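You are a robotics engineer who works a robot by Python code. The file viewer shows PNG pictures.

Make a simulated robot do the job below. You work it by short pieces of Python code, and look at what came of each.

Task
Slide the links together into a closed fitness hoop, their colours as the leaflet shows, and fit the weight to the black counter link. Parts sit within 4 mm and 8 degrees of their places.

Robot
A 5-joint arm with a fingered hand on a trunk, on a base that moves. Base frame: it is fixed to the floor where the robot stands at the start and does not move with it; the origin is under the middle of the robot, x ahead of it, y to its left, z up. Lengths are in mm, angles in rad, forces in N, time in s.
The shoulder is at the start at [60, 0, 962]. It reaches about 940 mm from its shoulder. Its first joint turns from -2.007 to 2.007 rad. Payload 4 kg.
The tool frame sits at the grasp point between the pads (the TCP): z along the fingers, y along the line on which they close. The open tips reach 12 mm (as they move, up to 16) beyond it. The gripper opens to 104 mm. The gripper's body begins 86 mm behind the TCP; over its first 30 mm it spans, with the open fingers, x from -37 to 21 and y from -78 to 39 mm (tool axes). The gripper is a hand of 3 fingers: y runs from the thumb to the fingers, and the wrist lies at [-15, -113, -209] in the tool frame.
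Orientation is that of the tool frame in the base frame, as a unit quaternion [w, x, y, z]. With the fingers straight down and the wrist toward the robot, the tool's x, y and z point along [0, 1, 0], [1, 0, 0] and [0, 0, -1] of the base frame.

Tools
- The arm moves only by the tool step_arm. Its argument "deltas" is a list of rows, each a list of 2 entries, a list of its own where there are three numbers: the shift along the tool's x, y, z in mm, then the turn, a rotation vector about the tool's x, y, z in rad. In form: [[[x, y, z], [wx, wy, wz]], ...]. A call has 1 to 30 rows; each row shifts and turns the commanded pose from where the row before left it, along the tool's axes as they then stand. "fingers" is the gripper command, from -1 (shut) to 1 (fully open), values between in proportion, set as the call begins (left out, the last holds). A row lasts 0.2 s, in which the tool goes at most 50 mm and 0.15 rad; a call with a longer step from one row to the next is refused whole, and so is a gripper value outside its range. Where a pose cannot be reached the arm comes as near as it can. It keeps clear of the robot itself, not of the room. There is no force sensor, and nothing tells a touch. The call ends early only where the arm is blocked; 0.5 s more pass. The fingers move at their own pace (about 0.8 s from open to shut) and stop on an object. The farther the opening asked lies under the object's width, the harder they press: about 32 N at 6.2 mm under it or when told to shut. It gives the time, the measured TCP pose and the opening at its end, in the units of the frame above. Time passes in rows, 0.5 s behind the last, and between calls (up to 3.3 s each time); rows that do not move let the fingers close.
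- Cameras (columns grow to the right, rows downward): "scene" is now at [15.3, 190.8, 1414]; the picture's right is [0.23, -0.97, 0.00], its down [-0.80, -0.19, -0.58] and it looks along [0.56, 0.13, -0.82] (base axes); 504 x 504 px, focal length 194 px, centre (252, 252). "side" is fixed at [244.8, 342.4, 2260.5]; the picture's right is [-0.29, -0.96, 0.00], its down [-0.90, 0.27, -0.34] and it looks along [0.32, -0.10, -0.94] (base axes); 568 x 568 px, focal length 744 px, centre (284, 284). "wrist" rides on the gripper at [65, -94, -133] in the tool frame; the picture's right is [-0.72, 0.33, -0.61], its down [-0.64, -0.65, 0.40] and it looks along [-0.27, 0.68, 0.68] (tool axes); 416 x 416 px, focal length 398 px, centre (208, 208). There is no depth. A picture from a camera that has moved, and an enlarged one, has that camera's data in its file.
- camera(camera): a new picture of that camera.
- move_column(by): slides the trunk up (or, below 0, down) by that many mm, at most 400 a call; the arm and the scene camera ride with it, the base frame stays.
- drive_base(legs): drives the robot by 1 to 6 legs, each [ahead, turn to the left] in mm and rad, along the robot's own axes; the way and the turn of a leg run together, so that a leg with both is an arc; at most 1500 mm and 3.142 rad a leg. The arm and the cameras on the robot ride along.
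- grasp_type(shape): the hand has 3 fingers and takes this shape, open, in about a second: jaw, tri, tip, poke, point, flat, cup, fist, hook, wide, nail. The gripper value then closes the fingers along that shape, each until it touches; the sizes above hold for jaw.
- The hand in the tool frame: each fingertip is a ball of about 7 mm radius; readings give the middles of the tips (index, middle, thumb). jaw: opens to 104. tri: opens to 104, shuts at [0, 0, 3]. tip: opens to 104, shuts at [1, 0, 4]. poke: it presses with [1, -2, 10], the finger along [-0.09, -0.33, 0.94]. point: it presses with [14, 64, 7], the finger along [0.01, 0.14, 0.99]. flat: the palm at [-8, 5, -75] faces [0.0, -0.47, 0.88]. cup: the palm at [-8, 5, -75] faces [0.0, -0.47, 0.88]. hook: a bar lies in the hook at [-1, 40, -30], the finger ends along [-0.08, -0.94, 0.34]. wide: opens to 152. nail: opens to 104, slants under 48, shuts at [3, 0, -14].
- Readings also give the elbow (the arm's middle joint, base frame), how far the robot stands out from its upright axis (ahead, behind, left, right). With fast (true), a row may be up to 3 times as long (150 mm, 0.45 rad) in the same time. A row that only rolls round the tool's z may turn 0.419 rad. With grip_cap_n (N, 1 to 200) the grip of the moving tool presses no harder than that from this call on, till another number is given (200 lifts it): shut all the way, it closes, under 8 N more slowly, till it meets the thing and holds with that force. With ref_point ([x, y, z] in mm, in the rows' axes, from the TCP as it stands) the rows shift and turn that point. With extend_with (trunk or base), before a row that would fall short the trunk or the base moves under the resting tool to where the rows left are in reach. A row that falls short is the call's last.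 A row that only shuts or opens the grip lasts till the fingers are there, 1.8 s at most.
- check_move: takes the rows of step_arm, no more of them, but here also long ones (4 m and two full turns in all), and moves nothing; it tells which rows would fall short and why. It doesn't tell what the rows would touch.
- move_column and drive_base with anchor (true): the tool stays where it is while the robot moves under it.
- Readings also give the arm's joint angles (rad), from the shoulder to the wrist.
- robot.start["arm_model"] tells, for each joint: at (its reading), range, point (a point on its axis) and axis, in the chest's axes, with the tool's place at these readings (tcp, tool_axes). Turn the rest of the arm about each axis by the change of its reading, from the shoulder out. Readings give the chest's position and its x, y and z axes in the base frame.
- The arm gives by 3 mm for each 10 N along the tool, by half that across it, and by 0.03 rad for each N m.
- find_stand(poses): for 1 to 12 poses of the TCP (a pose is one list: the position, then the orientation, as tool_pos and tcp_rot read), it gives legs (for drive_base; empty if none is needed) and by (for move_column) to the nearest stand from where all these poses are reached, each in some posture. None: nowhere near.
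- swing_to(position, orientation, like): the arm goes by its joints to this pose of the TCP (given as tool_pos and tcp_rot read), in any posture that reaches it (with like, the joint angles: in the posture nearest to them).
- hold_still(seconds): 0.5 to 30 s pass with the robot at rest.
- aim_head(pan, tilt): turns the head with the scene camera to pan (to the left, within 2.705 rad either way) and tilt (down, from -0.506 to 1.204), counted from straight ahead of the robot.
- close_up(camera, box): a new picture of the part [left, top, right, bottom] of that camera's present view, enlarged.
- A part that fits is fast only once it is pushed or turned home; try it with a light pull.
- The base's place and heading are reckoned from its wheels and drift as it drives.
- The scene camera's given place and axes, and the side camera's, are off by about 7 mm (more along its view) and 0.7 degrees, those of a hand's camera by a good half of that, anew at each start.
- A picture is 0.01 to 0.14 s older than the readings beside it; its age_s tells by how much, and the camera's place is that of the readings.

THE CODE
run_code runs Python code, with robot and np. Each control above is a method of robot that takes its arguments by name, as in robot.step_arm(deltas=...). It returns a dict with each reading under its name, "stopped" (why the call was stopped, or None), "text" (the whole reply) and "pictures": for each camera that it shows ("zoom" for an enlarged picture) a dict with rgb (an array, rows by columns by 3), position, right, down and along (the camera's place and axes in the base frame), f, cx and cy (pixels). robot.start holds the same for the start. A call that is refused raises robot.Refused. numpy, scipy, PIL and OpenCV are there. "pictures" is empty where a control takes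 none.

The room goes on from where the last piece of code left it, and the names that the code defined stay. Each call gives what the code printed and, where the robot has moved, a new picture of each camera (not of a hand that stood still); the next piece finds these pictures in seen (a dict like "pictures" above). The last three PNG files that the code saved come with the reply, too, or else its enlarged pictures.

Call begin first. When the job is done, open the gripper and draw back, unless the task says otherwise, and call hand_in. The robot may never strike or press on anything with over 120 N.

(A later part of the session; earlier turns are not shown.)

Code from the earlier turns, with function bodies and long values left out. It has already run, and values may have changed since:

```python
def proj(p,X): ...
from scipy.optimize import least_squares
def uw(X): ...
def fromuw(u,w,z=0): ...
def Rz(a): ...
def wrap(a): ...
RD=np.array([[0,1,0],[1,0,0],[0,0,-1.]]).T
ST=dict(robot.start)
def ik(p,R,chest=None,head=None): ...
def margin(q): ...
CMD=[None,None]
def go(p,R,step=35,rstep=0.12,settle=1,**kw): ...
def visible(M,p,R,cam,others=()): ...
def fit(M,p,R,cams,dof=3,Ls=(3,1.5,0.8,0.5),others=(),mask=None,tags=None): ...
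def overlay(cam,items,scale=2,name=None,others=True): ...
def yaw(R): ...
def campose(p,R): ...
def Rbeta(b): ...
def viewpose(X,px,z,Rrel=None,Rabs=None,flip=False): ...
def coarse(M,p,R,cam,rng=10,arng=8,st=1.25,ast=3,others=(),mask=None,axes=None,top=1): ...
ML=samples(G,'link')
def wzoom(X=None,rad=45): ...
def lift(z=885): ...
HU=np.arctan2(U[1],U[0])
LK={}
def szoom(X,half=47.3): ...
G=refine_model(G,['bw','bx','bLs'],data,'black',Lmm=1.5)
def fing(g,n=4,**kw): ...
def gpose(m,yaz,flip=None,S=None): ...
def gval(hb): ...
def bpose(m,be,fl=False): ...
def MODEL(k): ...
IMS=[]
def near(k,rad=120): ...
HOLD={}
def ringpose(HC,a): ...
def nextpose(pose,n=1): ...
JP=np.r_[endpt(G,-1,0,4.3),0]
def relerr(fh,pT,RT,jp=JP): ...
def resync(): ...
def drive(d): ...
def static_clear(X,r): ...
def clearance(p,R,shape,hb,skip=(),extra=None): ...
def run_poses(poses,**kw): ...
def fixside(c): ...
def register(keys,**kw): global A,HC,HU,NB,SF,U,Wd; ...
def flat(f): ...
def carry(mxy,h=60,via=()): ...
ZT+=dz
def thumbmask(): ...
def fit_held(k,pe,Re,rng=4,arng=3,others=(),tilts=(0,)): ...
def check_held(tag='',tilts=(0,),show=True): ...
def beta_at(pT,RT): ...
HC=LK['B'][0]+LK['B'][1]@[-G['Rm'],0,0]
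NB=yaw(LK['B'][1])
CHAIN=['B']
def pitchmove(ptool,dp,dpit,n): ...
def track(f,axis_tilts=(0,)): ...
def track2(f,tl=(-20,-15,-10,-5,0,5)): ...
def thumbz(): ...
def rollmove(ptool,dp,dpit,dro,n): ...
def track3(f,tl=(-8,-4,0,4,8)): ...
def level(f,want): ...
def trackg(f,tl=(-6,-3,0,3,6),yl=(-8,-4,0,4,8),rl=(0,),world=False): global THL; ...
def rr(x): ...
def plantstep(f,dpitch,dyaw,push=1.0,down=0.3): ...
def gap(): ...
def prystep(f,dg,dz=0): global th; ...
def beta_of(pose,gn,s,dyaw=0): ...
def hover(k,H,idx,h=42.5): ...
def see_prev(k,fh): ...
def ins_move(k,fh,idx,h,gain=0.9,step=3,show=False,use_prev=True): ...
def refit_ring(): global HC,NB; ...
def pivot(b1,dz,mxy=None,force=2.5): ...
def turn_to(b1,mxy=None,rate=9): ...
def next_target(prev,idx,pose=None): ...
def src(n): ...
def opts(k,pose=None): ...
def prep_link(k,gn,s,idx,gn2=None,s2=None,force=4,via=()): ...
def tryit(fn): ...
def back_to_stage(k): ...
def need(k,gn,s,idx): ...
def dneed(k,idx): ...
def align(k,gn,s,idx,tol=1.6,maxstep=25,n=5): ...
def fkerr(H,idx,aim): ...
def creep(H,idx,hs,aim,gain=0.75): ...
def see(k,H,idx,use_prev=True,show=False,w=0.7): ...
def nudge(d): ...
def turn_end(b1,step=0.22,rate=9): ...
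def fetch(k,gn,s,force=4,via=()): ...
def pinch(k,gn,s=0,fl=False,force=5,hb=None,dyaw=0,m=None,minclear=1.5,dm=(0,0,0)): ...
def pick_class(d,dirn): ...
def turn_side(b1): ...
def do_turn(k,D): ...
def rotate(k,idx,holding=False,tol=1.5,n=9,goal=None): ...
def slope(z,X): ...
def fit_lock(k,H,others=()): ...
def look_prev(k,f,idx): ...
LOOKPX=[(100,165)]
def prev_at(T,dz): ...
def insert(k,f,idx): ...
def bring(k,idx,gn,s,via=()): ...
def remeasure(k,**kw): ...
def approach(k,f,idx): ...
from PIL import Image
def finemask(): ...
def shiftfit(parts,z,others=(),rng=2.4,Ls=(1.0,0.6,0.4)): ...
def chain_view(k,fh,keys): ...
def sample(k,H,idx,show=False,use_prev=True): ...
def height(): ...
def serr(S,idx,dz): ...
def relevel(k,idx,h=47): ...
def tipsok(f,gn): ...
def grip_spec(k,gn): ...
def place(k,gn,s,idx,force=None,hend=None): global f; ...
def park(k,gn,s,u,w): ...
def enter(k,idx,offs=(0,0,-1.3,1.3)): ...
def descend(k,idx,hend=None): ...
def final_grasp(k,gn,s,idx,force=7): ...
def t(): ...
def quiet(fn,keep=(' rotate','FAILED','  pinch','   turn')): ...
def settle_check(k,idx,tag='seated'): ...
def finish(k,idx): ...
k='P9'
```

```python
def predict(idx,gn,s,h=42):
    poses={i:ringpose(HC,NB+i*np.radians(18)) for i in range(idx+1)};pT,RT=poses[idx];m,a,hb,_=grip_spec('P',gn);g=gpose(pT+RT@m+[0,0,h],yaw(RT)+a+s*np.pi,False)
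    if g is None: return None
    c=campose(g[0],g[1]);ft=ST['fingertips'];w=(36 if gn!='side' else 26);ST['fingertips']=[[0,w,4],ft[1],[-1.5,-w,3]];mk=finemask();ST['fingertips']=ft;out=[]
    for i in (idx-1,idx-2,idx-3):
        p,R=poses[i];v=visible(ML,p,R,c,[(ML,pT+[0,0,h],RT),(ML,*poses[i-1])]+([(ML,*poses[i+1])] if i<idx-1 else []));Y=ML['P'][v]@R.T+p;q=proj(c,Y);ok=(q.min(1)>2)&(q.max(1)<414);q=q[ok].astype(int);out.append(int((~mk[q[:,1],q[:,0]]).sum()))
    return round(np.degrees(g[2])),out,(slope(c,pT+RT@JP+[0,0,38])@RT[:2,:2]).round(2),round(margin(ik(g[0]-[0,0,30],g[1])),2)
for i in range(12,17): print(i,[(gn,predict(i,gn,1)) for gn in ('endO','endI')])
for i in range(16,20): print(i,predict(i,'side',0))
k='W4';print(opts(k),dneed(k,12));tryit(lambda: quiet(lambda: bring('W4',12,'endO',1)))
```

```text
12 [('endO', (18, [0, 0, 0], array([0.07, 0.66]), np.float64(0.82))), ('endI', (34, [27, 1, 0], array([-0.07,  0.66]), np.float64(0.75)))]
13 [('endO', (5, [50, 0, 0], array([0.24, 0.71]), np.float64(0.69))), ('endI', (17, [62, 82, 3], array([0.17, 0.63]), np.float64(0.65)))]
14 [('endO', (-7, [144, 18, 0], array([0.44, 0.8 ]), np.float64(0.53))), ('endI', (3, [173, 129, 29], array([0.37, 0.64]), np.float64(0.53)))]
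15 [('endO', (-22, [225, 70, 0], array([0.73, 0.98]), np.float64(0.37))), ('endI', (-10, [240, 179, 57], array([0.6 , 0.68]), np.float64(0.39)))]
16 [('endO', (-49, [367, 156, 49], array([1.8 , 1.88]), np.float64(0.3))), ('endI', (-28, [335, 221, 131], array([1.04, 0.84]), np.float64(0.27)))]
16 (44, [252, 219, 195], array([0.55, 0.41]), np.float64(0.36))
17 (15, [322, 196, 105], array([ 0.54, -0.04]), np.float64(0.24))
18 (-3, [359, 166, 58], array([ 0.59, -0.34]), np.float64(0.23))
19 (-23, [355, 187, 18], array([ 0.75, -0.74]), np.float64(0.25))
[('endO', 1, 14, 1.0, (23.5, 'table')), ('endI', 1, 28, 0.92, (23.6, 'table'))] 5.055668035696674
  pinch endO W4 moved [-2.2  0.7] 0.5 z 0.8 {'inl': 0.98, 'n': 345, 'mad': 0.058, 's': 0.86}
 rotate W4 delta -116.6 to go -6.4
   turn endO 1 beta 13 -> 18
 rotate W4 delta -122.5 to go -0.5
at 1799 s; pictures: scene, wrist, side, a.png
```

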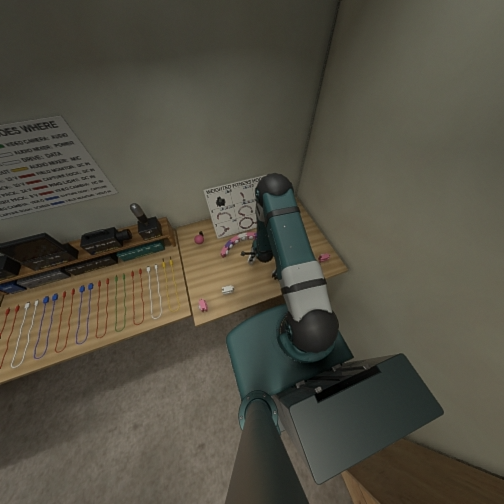

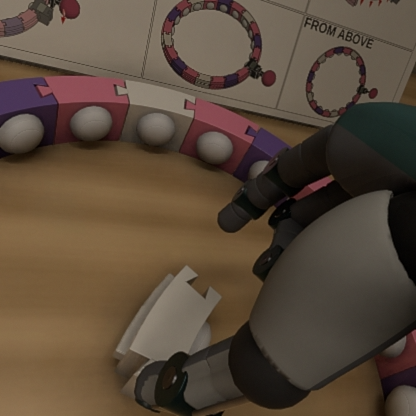

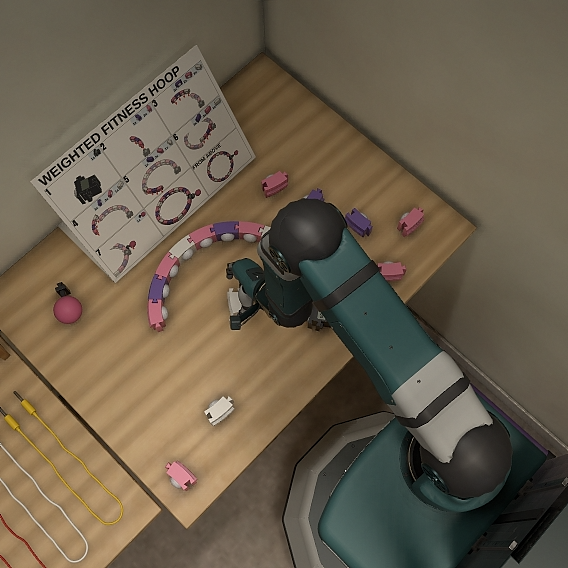

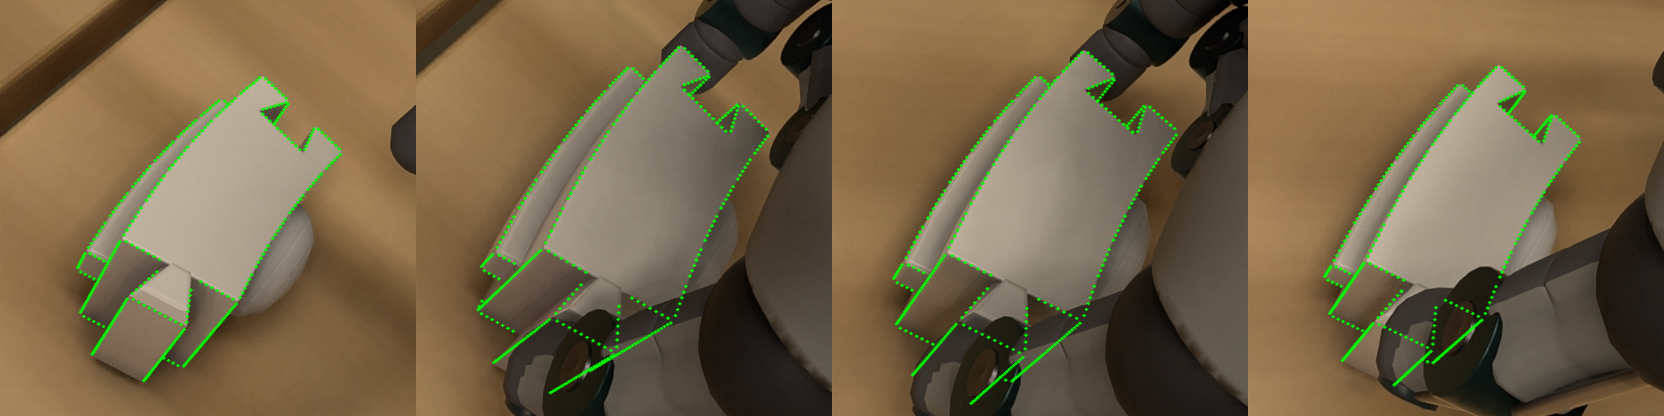

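```python
LOOKPX[0]=(135,190)
k='W4';tryit(lambda: place('W4','endO',1,12))
```

```text
pinch endO W4 moved [ 0.3 -0.1] 0.0 z 0.6 {'inl': 0.98, 'n': 344, 'mad': 0.054, 's': 0.92}
  held W4 endO 1 beta 17 width 57.3 55.7 clear (24.5, 'table') e [0.2 1.1 0.7]
  final in hand [ 0.9 -0.   1.2] 1.8 tilt [ 0.5 -0.3] {'inl': 0.98, 'n': 248, 'mad': 0.062} 55.7
   tips [[4.7, -31.9, 30.9], [-4.6, 39.3, 30.9]]
  prev [ 1.1 -0.7  0. ] 0.0 z4 [0.5 0.8 0.6] slope [-0.5   0.64] {'inl': 0.93, 'n': 336, 'mad': 0.06, 's': 0.87} held [ 0.8 -0.5] 0.96 [173.2 173.  173.  173. ]
  planned [ 0.1 -0.3  1.9] clear at the end (1.7, 'P9')
  hover [[0.6, 1.0, 43.6], [-0.4, 0.2, 43.7], [-0.8, 0.3, 42.5]] [-0.7  0.1  2.4] dz 0.6 prior 0.5 look 0.6 hidden
   at 37 err [-0.2 -0.7 37.3] turned [-0.5  0.2  0.9]
   at 34.3 err [-1.   0.1 34.3] turned [-0.4  0.8  0.9]
   at 32 err [-0.4 -0.8 32.4] turned [-0.5  0.8  1. ]
   at 26 err [-0.5 -0.7 26.4] [-1.   0.6  2.7]
   at 15.9 err [-0.8  0.6 16.5] [-0.3  0.2  2.6]
  seated W4 joint [-0.3  0.6  0.4] [0.1 0.  0.1] ring [ 0.5 -0.6  0.6] -0.2 {'inl': 0.92, 'n': 350, 'mad': 0.07} 0.97
  ring [378.9 249.1] -55.69 worst 1.9
at 1825 s; pictures: scene, wrist, side, a.png
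```

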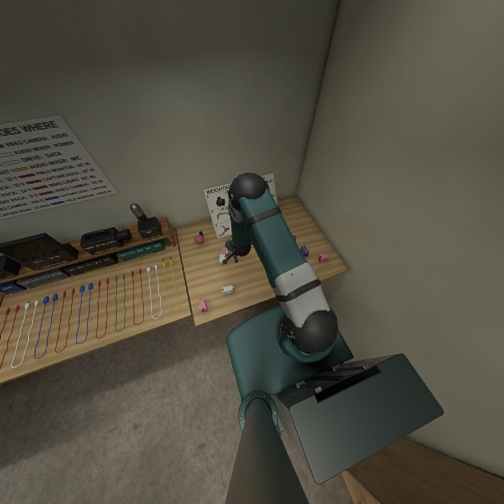

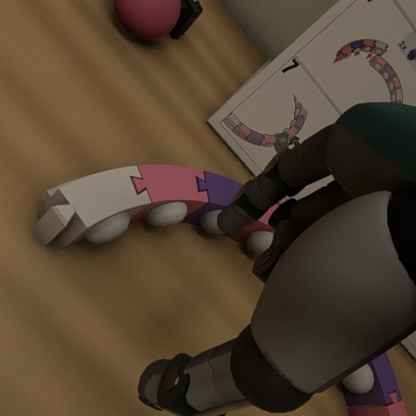

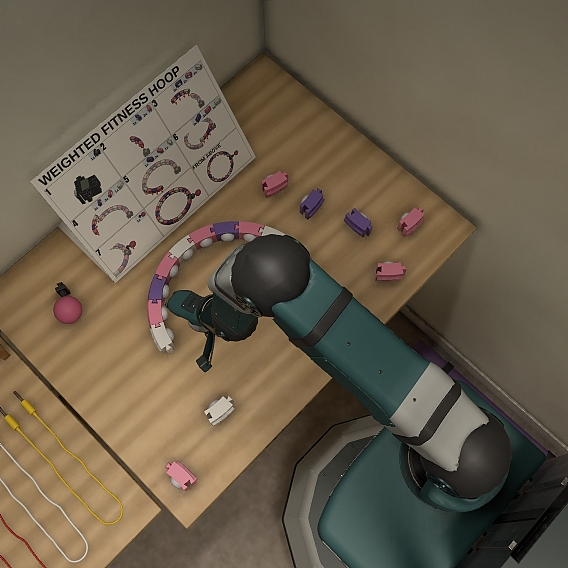

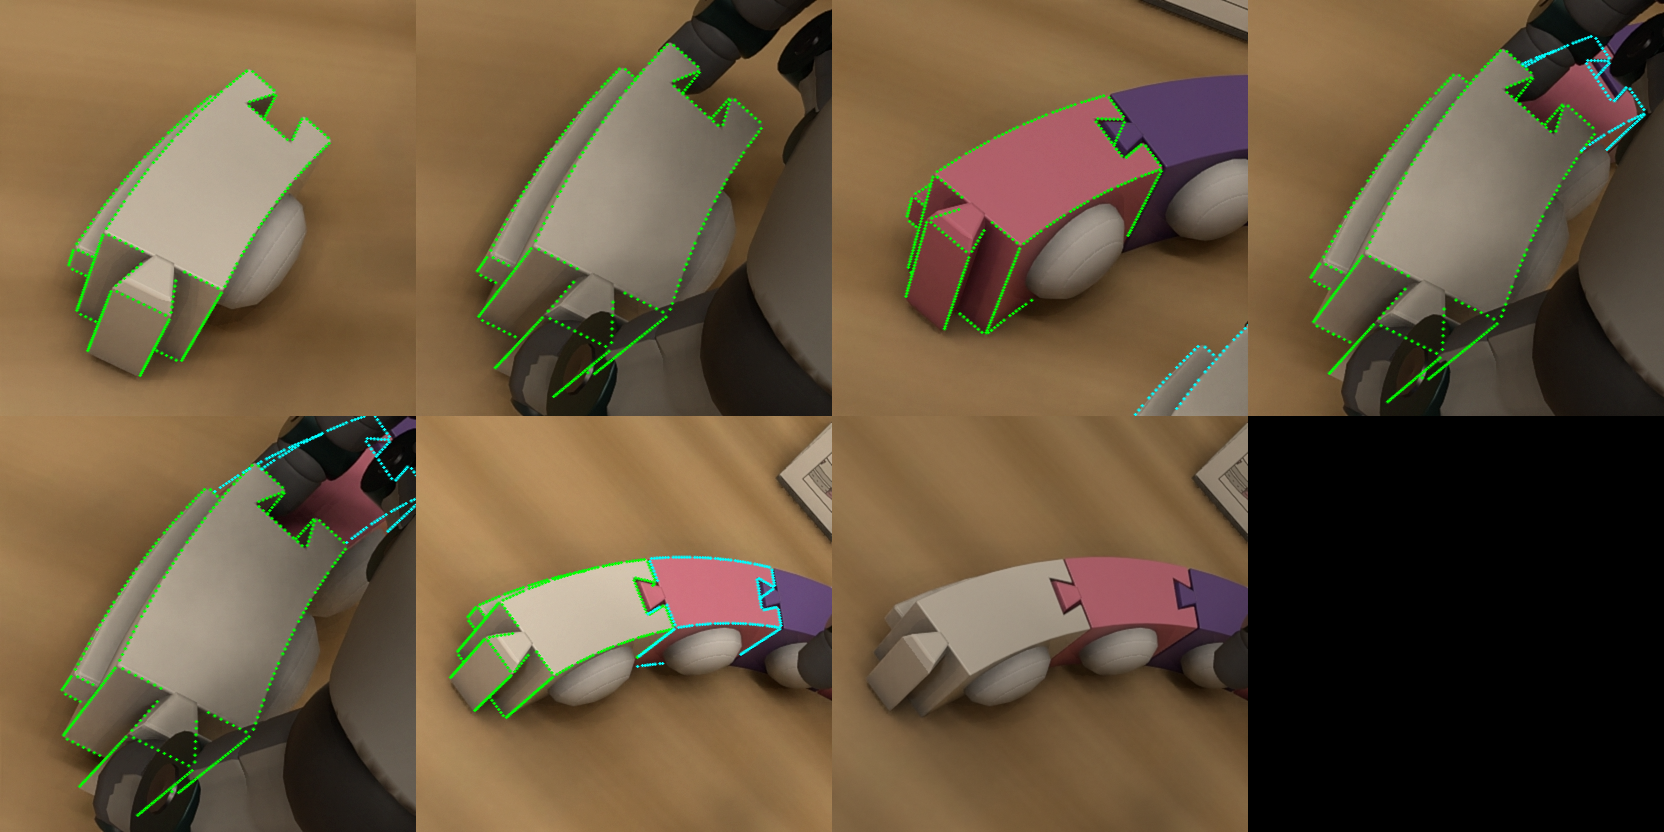

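```python
k='P2';print(opts(k),dneed(k,13));tryit(lambda: quiet(lambda: bring('P2',13,'side',0)))
```

```text
[('side', 0, -2, 0.5, (13.0, 'table'))] 107.76972147890528
  pinch side P2 moved [-1.5  2.9] 0.0 z 0.5 {'inl': 0.97, 'n': 406, 'mad': 0.051, 's': 0.87}
 rotate P2 delta 1.3 to go -108.6
   turn side 0 beta -2 -> 34
 rotate P2 delta -38.4 to go -68.7
  pinch endI P2 moved [-1.8 -0.3] 0.1 z -1.0 {'inl': 0.92, 'n': 389, 'mad': 0.066, 's': 0.8}
   turn endI 1 beta -43 -> 16
 rotate P2 delta -91.8 to go -15.3
  pinch endO P2 moved [0.  0.5] -0.2 z -0.6 {'inl': 0.9, 'n': 369, 'mad': 0.07, 's': 0.84}
   turn endO 1 beta -5 -> 6
 rotate P2 delta -106.2 to go -0.9
at 1879 s; pictures: scene, wrist, side, a.png
```

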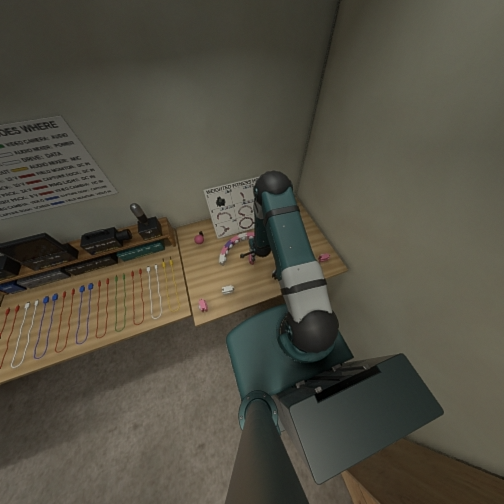

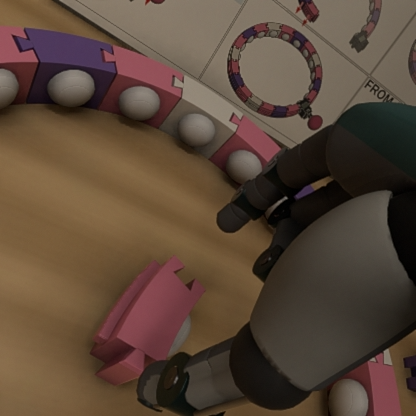

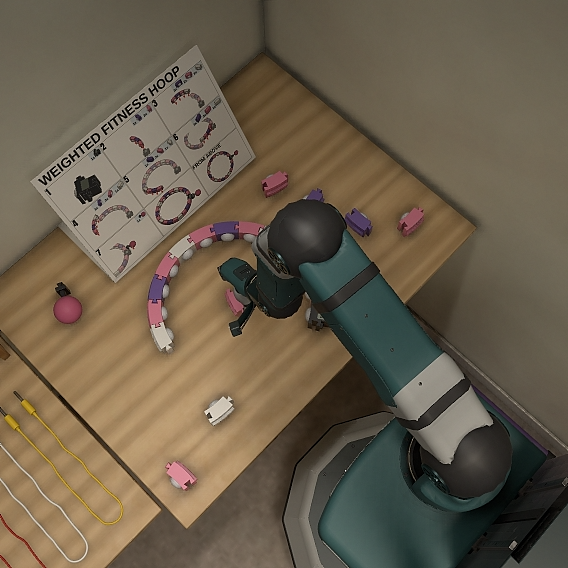

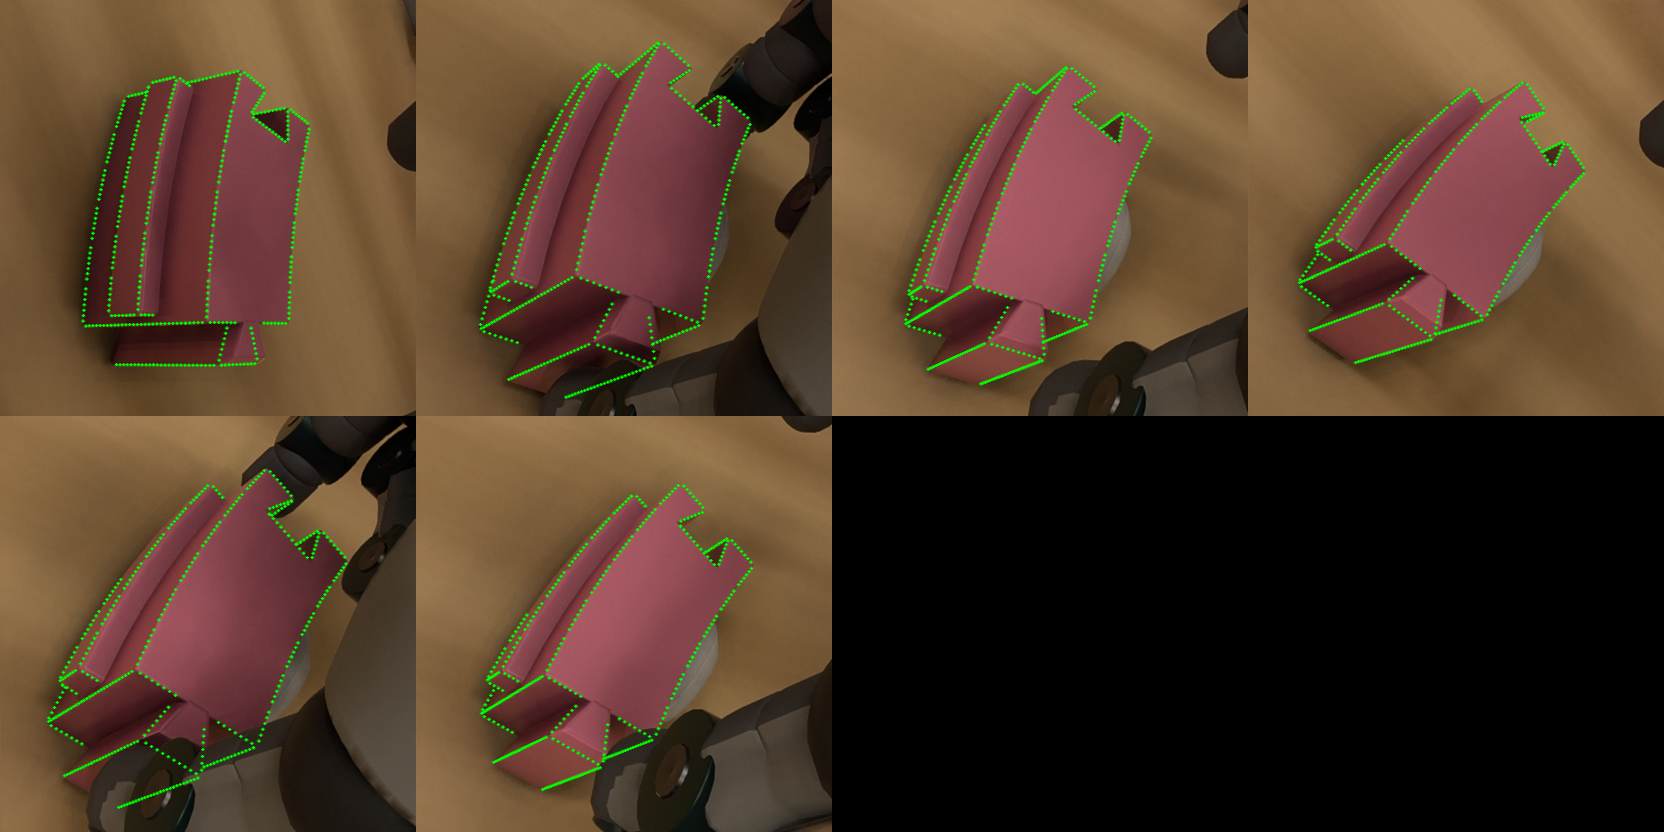

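```python
k='P2';tryit(lambda: place('P2','endI',1,13))
```

```text
pinch endI P2 moved [-0.2 -1. ] -0.0 z -0.2 {'inl': 0.94, 'n': 354, 'mad': 0.075, 's': 0.88}
  held P2 endI 1 beta 16 width 54.2 53.2 clear (23.4, 'table') e [0.2 1.1 1.8]
  final in hand [-0.3 -1.   0.5] -0.5 tilt [0.4 0.8] {'inl': 0.93, 'n': 273, 'mad': 0.07} 53.2
   tips [[-12.7, -28.2, 30.5], [-4.3, 39.9, 31.1]]
  prev [1.9 1.2 0. ] 0.1 z4 [-1.  -0.2 -1. ] slope [-0.27  0.72] {'inl': 0.92, 'n': 344, 'mad': 0.068, 's': 0.93} held [0.7 1.6] 0.95 [173.6 173.8 173.8 173.8]
  planned [-0.1  0.3 -1.7] clear at the end (1.3, 'W4')
  hover [[0.3, 0.9, 44.7], [0.3, 0.5, 42.9], [0.3, 0.6, 42.2]] [ 0.2  0.4 -1.2] dz -0.3 prior -0.4 look -0.7 tri 4.2 dT [-0.5 -0.8] {'inl': 0.91, 'n': 64, 'cond': 14.5}
   at 37 err [-0.2  0.9 37.3] turned [-0.  -0.5 -0.2]
   at 34.3 err [ 0.1  0.6 35.8] turned [-0.5 -0.9 -0.2]
   at 32 err [-0.3  0.2 32. ] turned [-0.  -0.4 -0.2]
   at 26 err [-0.5  0.9 26.1] [ 0.1 -0.  -1.6]
   at 16.1 err [-0.5  0.7 15.9] [ 0.1  0.1 -1.7]
  seated P2 joint [ 0.2 -0.3  0. ] [0.1 0.2 0. ] ring [ 2.9 -1.7 -0.8] -0.3 {'inl': 0.95, 'n': 323, 'mad': 0.093} 0.83
  ring [378.5 249.3] -55.8 worst 2.6
at 1903 s; pictures: scene, wrist, side, a.png
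```

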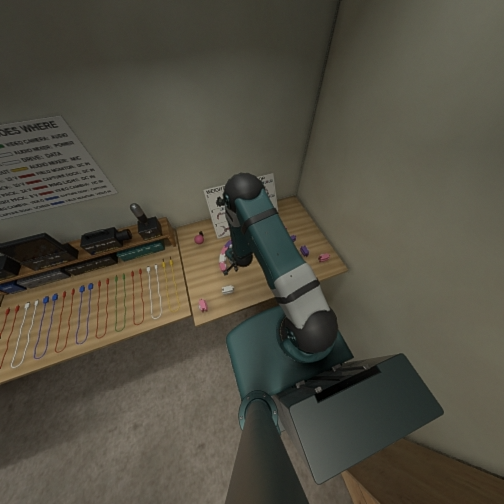

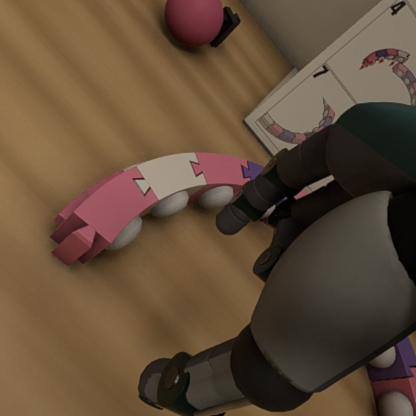

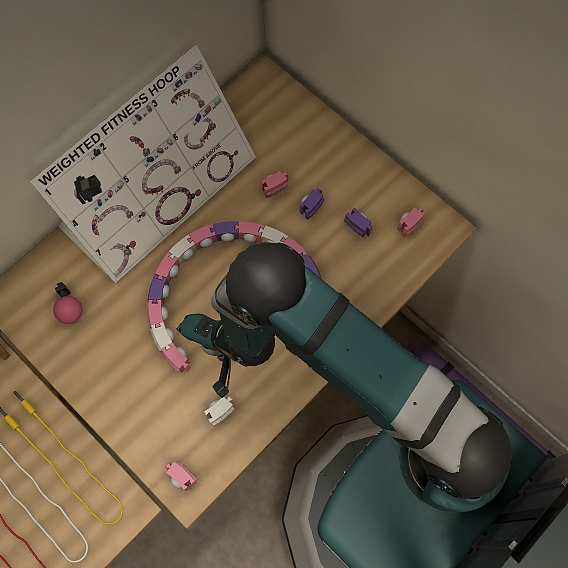

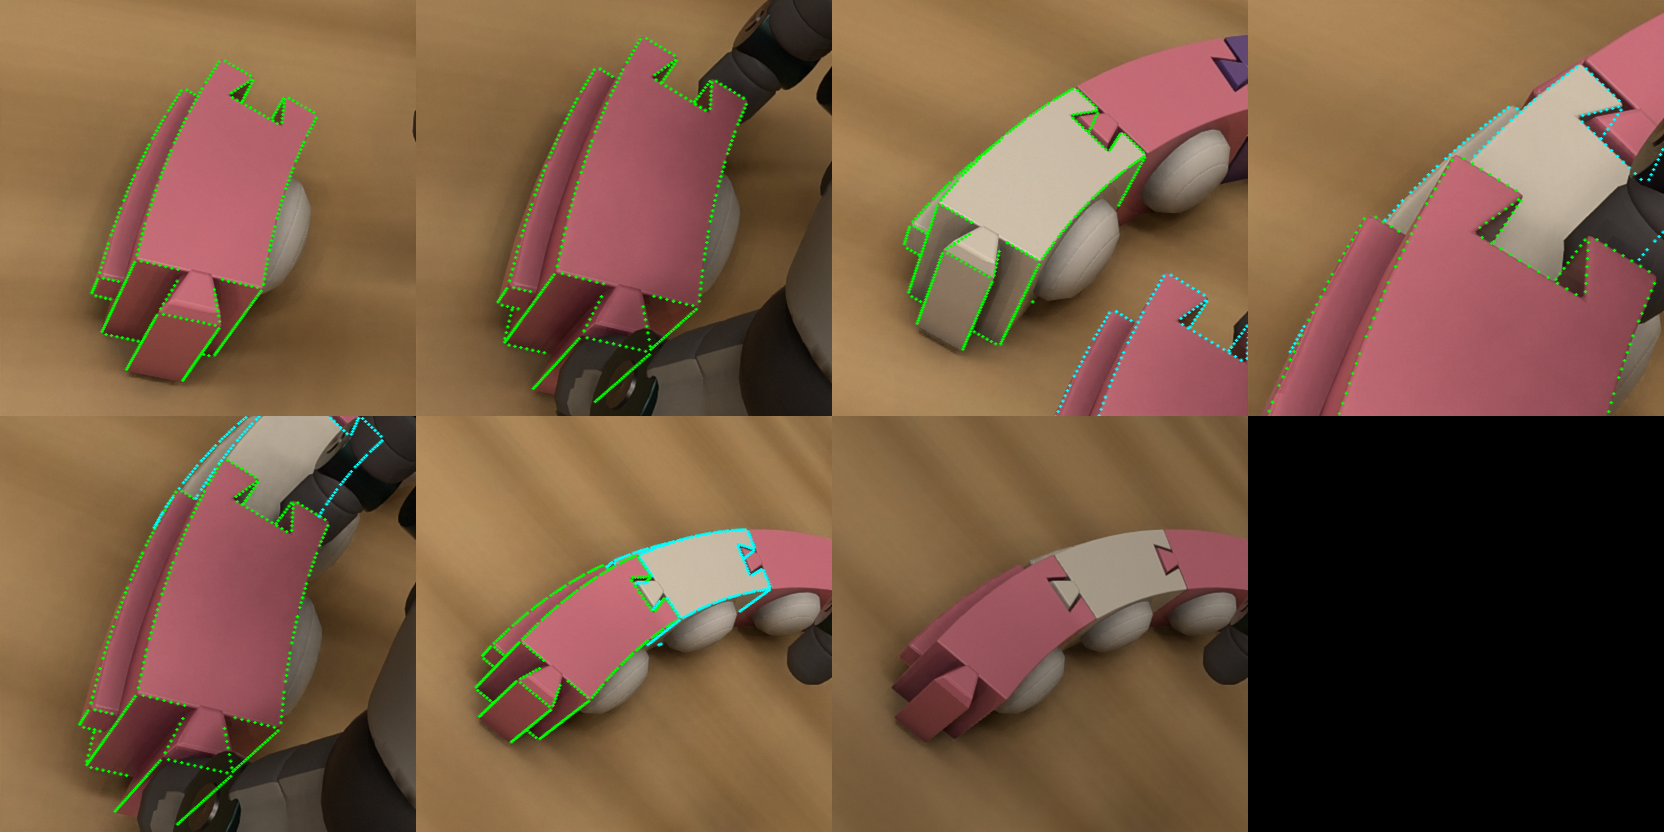

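```python
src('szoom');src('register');print(opts('W3'))
def t():
    park('W3','side',0,60,250)
tryit(t)
```

```text
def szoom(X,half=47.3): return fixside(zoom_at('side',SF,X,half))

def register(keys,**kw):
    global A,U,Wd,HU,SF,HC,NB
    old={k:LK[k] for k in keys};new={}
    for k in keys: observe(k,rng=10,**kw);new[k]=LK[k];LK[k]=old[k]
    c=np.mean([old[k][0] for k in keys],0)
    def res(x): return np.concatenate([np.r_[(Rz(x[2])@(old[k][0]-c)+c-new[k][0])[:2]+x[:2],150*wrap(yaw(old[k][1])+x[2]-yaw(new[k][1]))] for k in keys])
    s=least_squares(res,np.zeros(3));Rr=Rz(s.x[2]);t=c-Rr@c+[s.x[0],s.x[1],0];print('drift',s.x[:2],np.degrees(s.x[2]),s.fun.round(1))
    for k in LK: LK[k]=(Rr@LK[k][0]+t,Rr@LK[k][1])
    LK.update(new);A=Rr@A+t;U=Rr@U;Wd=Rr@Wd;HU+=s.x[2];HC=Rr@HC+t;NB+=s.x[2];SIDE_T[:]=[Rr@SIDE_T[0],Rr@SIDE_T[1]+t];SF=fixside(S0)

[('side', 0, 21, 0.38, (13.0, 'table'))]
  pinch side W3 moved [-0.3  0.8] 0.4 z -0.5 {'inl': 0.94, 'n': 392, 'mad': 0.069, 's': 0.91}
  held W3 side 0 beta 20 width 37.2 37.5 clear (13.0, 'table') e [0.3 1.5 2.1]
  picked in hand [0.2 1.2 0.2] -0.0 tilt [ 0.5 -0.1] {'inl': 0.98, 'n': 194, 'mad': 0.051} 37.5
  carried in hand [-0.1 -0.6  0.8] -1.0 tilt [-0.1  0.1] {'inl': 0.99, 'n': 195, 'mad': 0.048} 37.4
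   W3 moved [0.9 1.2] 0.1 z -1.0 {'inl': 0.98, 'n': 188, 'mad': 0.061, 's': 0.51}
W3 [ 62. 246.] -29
at 1922 s; pictures: scene, wrist, side, a.png
```

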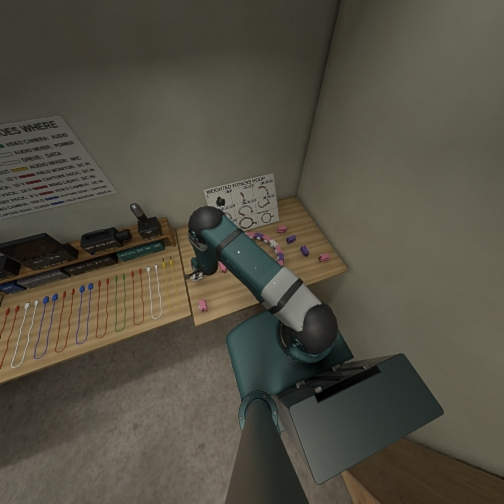

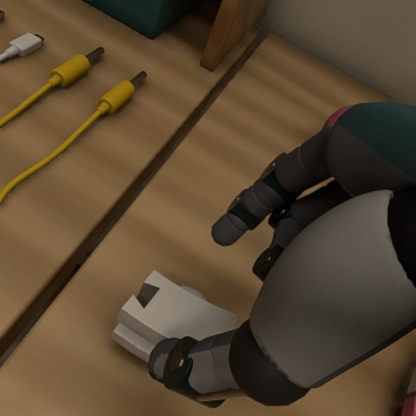

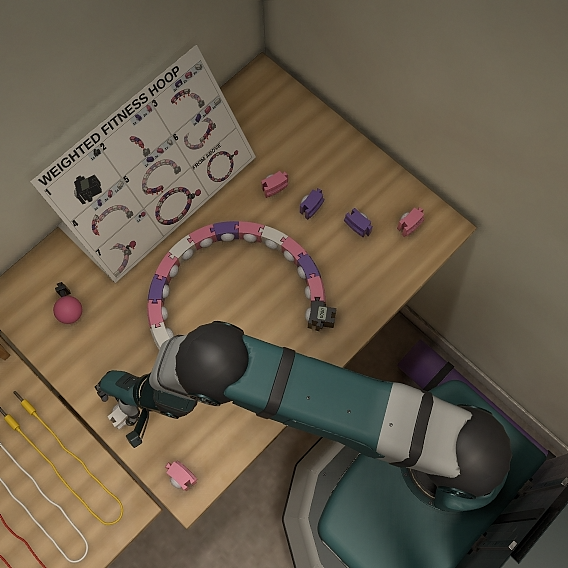

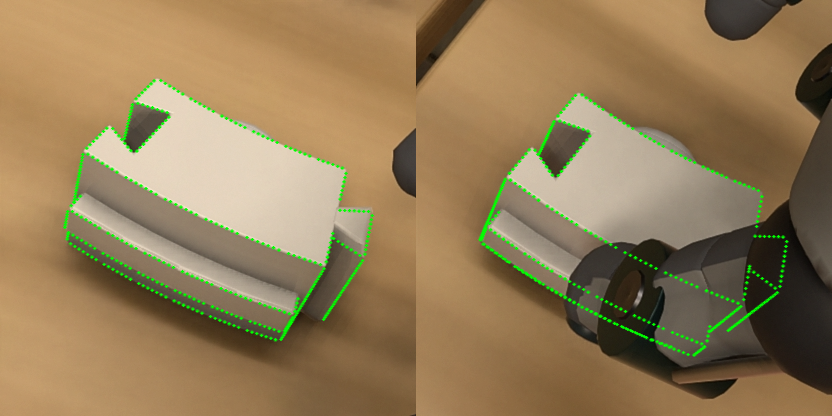

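```python
def survey(keys=None,show=True):
    keys=keys or CHAIN;out={};Z=[]
    for i in range(0,len(keys),2):
        ks=keys[i:i+2];X=np.mean([LK[j][0] for j in ks],0)+[0,0,19];z=szoom(X);Z.append(z)
        for j in ks:
            oth=near(j,70);pl,Rl=LK[j];pl=np.r_[pl[:2],ZT];c=coarse(MODEL(j),pl,Rl,z,rng=6,arng=3,st=1,ast=3,others=oth);f_=fit(MODEL(j),c[1],c[2],[z],dof=3,Ls=(2,1.2,0.8),others=oth);out[j]=f_
    P=np.array([out[j][0][:2] for j in keys]);Y=np.array([yaw(out[j][1]) for j in keys]);a=np.arange(len(keys))*np.radians(18)
    def res(x): return (P-x[:2]-x[3]*np.c_[np.cos(a+x[2]),np.sin(a+x[2])]).ravel()
    s=least_squares(res,np.r_[HC[:2],NB,G['Rm']]);r=s.fun.reshape(-1,2);print('centre',uw(np.r_[s.x[:2],0]).round(1),'NB',np.degrees(s.x[2]-HU).round(2),'R',s.x[3].round(2))
    for i,j in enumerate(keys): print(i,j,(r[i]@Rz(a[i]+s.x[2])[:2,:2]).round(1),np.degrees(wrap(Y[i]-a[i]-s.x[2])).round(1),'vs LK',(out[j][0]-LK[j][0])[:2].round(1),out[j][2]['inl'])
    return out,s.x,Z
def aside():
    lift(ZT+110);p,R=bpose(np.r_[fromuw(20,20)[:2],ZT+130],0);go(p,R,step=40)
def t():
    global SV
    aside();SV=survey()
    IMS.append(robot.close_up(camera='side',box=[130,200,350,420])['pictures']['zoom']['rgb'][::1,::1])
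IMS.clear();t();Image.fromarray(IMS[-1]).save('b.png')
```

```text
centre [376.6 248.9] NB -55.72 R 166.33
0 B [1.  1.7] 1.3 vs LK [-0.5  1.7] 0.83
1 P7 [0.7 1. ] 0.5 vs LK [-0.5  2.1] 0.8
2 V2 [0.8 0.4] 0.4 vs LK [-1.8 -0.1] 0.81
3 P4 [ 0.  -0.5] 1.2 vs LK [-1.6  1.8] 0.86
4 W1 [-1.3 -1.2] 1.0 vs LK [-0.7  0.9] 0.96
5 P3 [-2.1 -0.3] -0.3 vs LK [-1.2  2.2] 0.84
6 V4 [-1.1  0.7] -2.3 vs LK [0.2 2.7] 0.84
7 P8 [0.3 0.5] 0.0 vs LK [-1.5  1.9] 0.82
8 W2 [0.6 0.1] -0.2 vs LK [-1.8  2.1] 0.98
9 P5 [ 0.4 -1.2] 0.2 vs LK [1.1 1.6] 0.74
10 V3 [-0. -0.] 0.1 vs LK [-2.1  2.2] 0.89
11 P9 [-0.   0.5] 0.2 vs LK [-2.4  1.9] 0.86
12 W4 [ 0.2 -0.2] -0.6 vs LK [-1.1 -0.1] 0.87
13 P2 [ 0.6 -1.5] -0.7 vs LK [-0.6  0.4] 0.83
at 1925 s; pictures: scene, wrist, side, b.png
```

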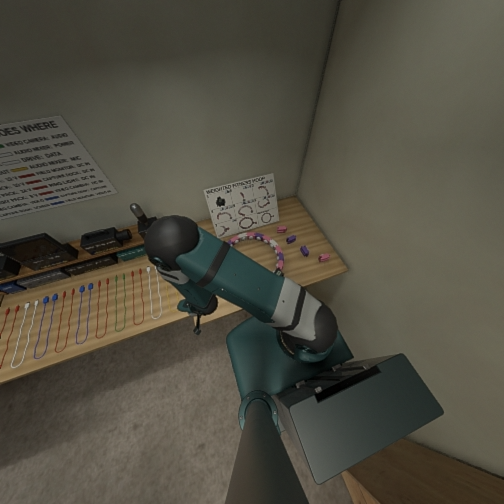

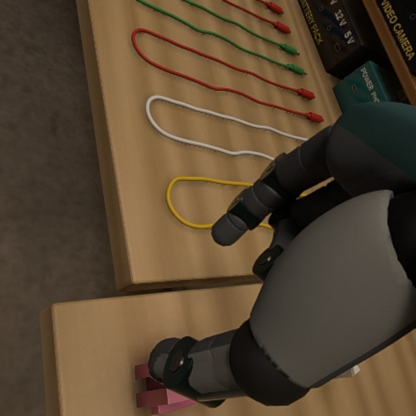

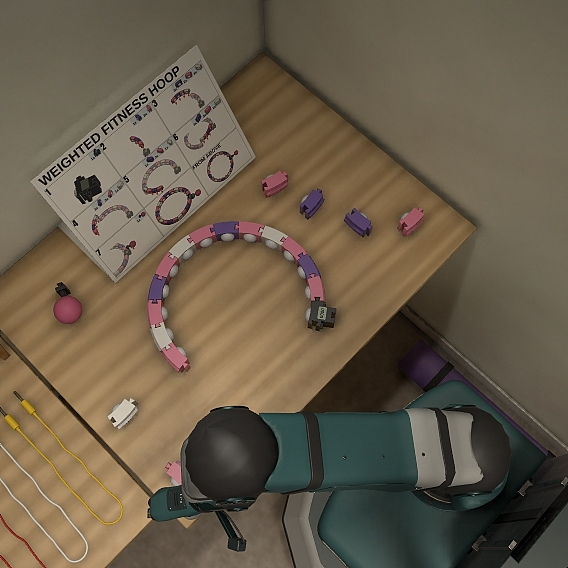

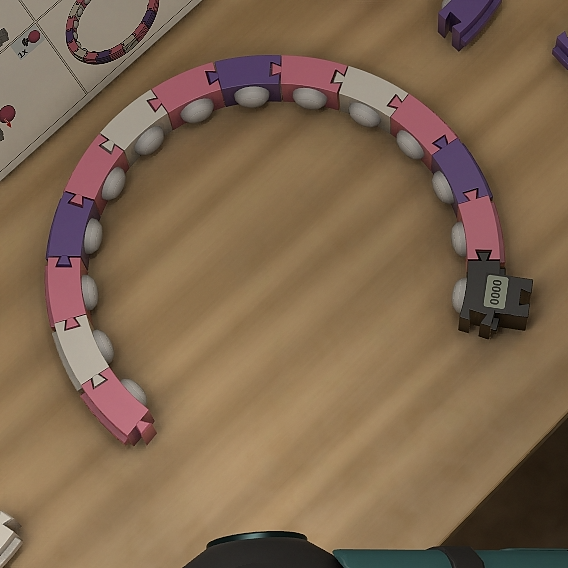

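```python
k='V5';print(opts(k),dneed(k,14))
def t():
    quiet(lambda: bring('V5',14,'endI',1));IMS.clear();place('V5','endI',1,14)
tryit(t)
```

```text
[('side', 0, 54, 0.8, (11.6, 'P6')), ('endO', 1, -47, 0.74, (23.7, 'table')), ('endI', 1, -26, 0.79, (23.6, 'table'))] 37.88369415510169
  pinch endI V5 moved [-1.  -1.3] 0.0 z -0.8 {'inl': 0.94, 'n': 432, 'mad': 0.074, 's': 0.87}
 rotate V5 delta -52.5 to go -37.0
   turn endI 1 beta -26 -> 2
 rotate V5 delta -89.7 to go 0.2
  pinch endI V5 moved [0.7 0.1] -0.0 z -0.6 {'inl': 0.9, 'n': 364, 'mad': 0.066, 's': 0.84}
  held V5 endI 1 beta 3 width 54.2 53.2 clear (23.2, 'table') e [-0.8  0.6 -0.3]
  final in hand [-1.3 -1.   1.3] -0.5 tilt [0.2 1.4] {'inl': 0.92, 'n': 328, 'mad': 0.053} 53.2
   tips [[-11.4, -28.4, 30.1], [-3.1, 39.8, 30.5]]
  prev [-0.3  0.5  0. ] 0.0 z4 [-0.2 -0.4 -0.1] slope [-0.01  0.76] {'inl': 0.94, 'n': 346, 'mad': 0.099, 's': 0.89} held [0.5 2.2] 0.95 [173.8 173.8 173.8 173.8]
  planned [ 0.   0.5 -3. ] clear at the end (0.6, 'P2')
  hover [[0.6, 1.4, 44.6], [0.5, 1.4, 43.1], [0.4, 1.1, 41.6]] [ 0.   0.6 -3. ] dz -0.3 prior -0.4 look -0.2 tri -0.6 dT [ 0.2 -0.1] {'inl': 0.97, 'n': 160, 'cond': 38.7}
   at 37 err [-0.   0.3 37.9] turned [-0.1 -0.   0.2]
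   at 34.3 err [-0.1  0.  34.6] turned [0.1 0.  0.1]
   at 32 err [ 0.5  0.2 31.9] turned [ 0.  -0.  -0.1]
   at 26 err [-0.1  0.8 26.6] [ 0.1  0.3 -3. ]
   at 16.5 err [-0.2 -0.4 16.9] [ 0.1  0.4 -3.1]
  seated V5 joint [0.1 0.6 0.8] [ 0.  -0.2  0.1] ring [ 3.  -1.3 -0.2] -1.0 {'inl': 0.87, 'n': 365, 'mad': 0.099} 0.88
  ring [378.2 249.4] -55.86 worst 2.8
at 1975 s; pictures: scene, wrist, side, a.png
```

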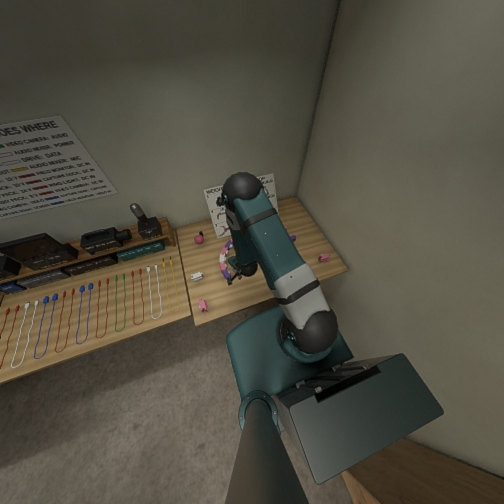

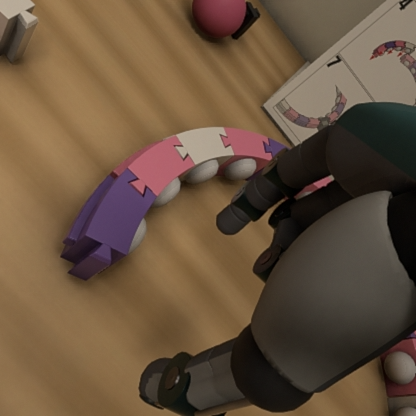

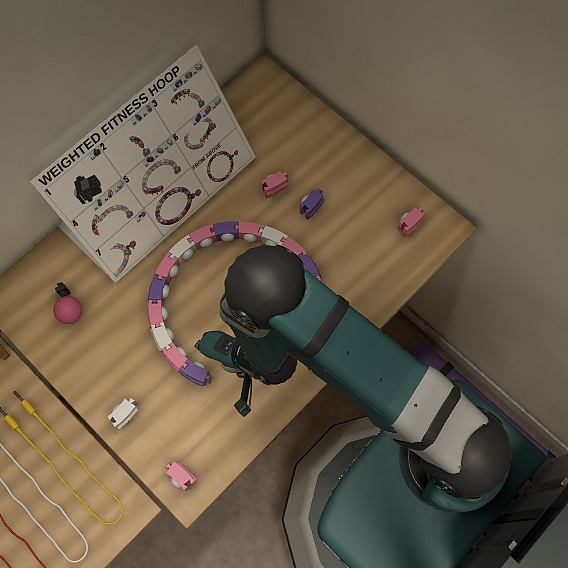

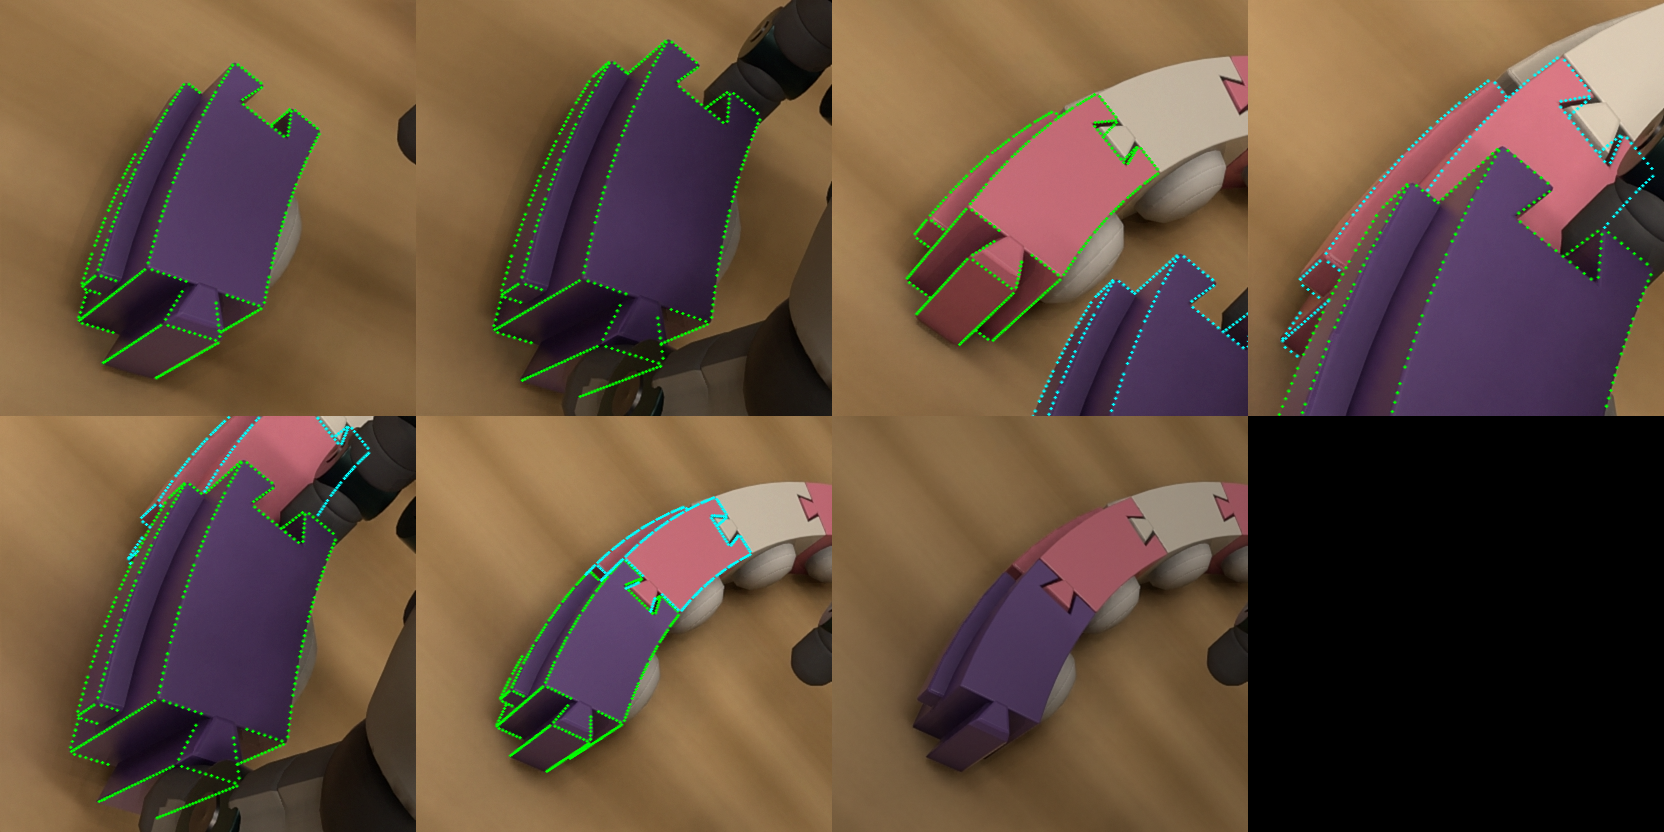

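```python
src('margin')
for i in range(15,20):
    pT,RT=ringpose(HC,NB+i*np.radians(18));pp,Rp=ringpose(HC,NB+(i-1)*np.radians(18));X=pT*0.6+pp*0.4+[0,0,19];pv,Rv=viewpose(X,(128,205),ZT+100,RD)
    gn,s=('endI',1) if i<17 else ('side',0);b=beta_of((pT,RT),gn,s);pl,Rl=viewpose(pp+[0,0,19],(135,190),ZT+(90 if i<17 else 80),Rbeta(b))
    print(i,'settle',round(margin(ik(pv,Rv)),2),ik(pv,Rv).round(2),'look',round(margin(ik(pl,Rl)),2),ik(pl,Rl).round(2))
k='P1';print(opts(k),dneed(k,15));tryit(lambda: quiet(lambda: bring('P1',15,'side',0)))
```

```text
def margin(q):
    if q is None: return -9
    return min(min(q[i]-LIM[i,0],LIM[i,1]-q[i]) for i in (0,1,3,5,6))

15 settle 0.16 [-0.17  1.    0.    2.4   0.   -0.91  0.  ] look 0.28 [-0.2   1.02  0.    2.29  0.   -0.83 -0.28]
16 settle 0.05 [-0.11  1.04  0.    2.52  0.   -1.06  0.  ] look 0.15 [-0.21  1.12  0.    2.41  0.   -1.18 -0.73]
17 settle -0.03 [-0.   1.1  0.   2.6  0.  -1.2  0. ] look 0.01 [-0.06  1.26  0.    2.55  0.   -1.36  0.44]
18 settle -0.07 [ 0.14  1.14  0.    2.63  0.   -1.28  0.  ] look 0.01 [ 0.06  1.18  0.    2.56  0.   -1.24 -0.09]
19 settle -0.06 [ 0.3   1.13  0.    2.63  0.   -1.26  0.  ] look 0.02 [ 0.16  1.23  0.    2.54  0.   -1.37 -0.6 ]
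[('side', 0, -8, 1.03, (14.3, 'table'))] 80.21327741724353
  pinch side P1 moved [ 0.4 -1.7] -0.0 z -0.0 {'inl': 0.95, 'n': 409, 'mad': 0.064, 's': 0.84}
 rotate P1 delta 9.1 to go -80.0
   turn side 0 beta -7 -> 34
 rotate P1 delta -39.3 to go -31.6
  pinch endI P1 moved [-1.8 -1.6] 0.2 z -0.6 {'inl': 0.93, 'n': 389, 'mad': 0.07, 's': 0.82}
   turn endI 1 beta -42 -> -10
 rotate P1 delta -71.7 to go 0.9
at 2017 s; pictures: scene, wrist, side, a.png
```

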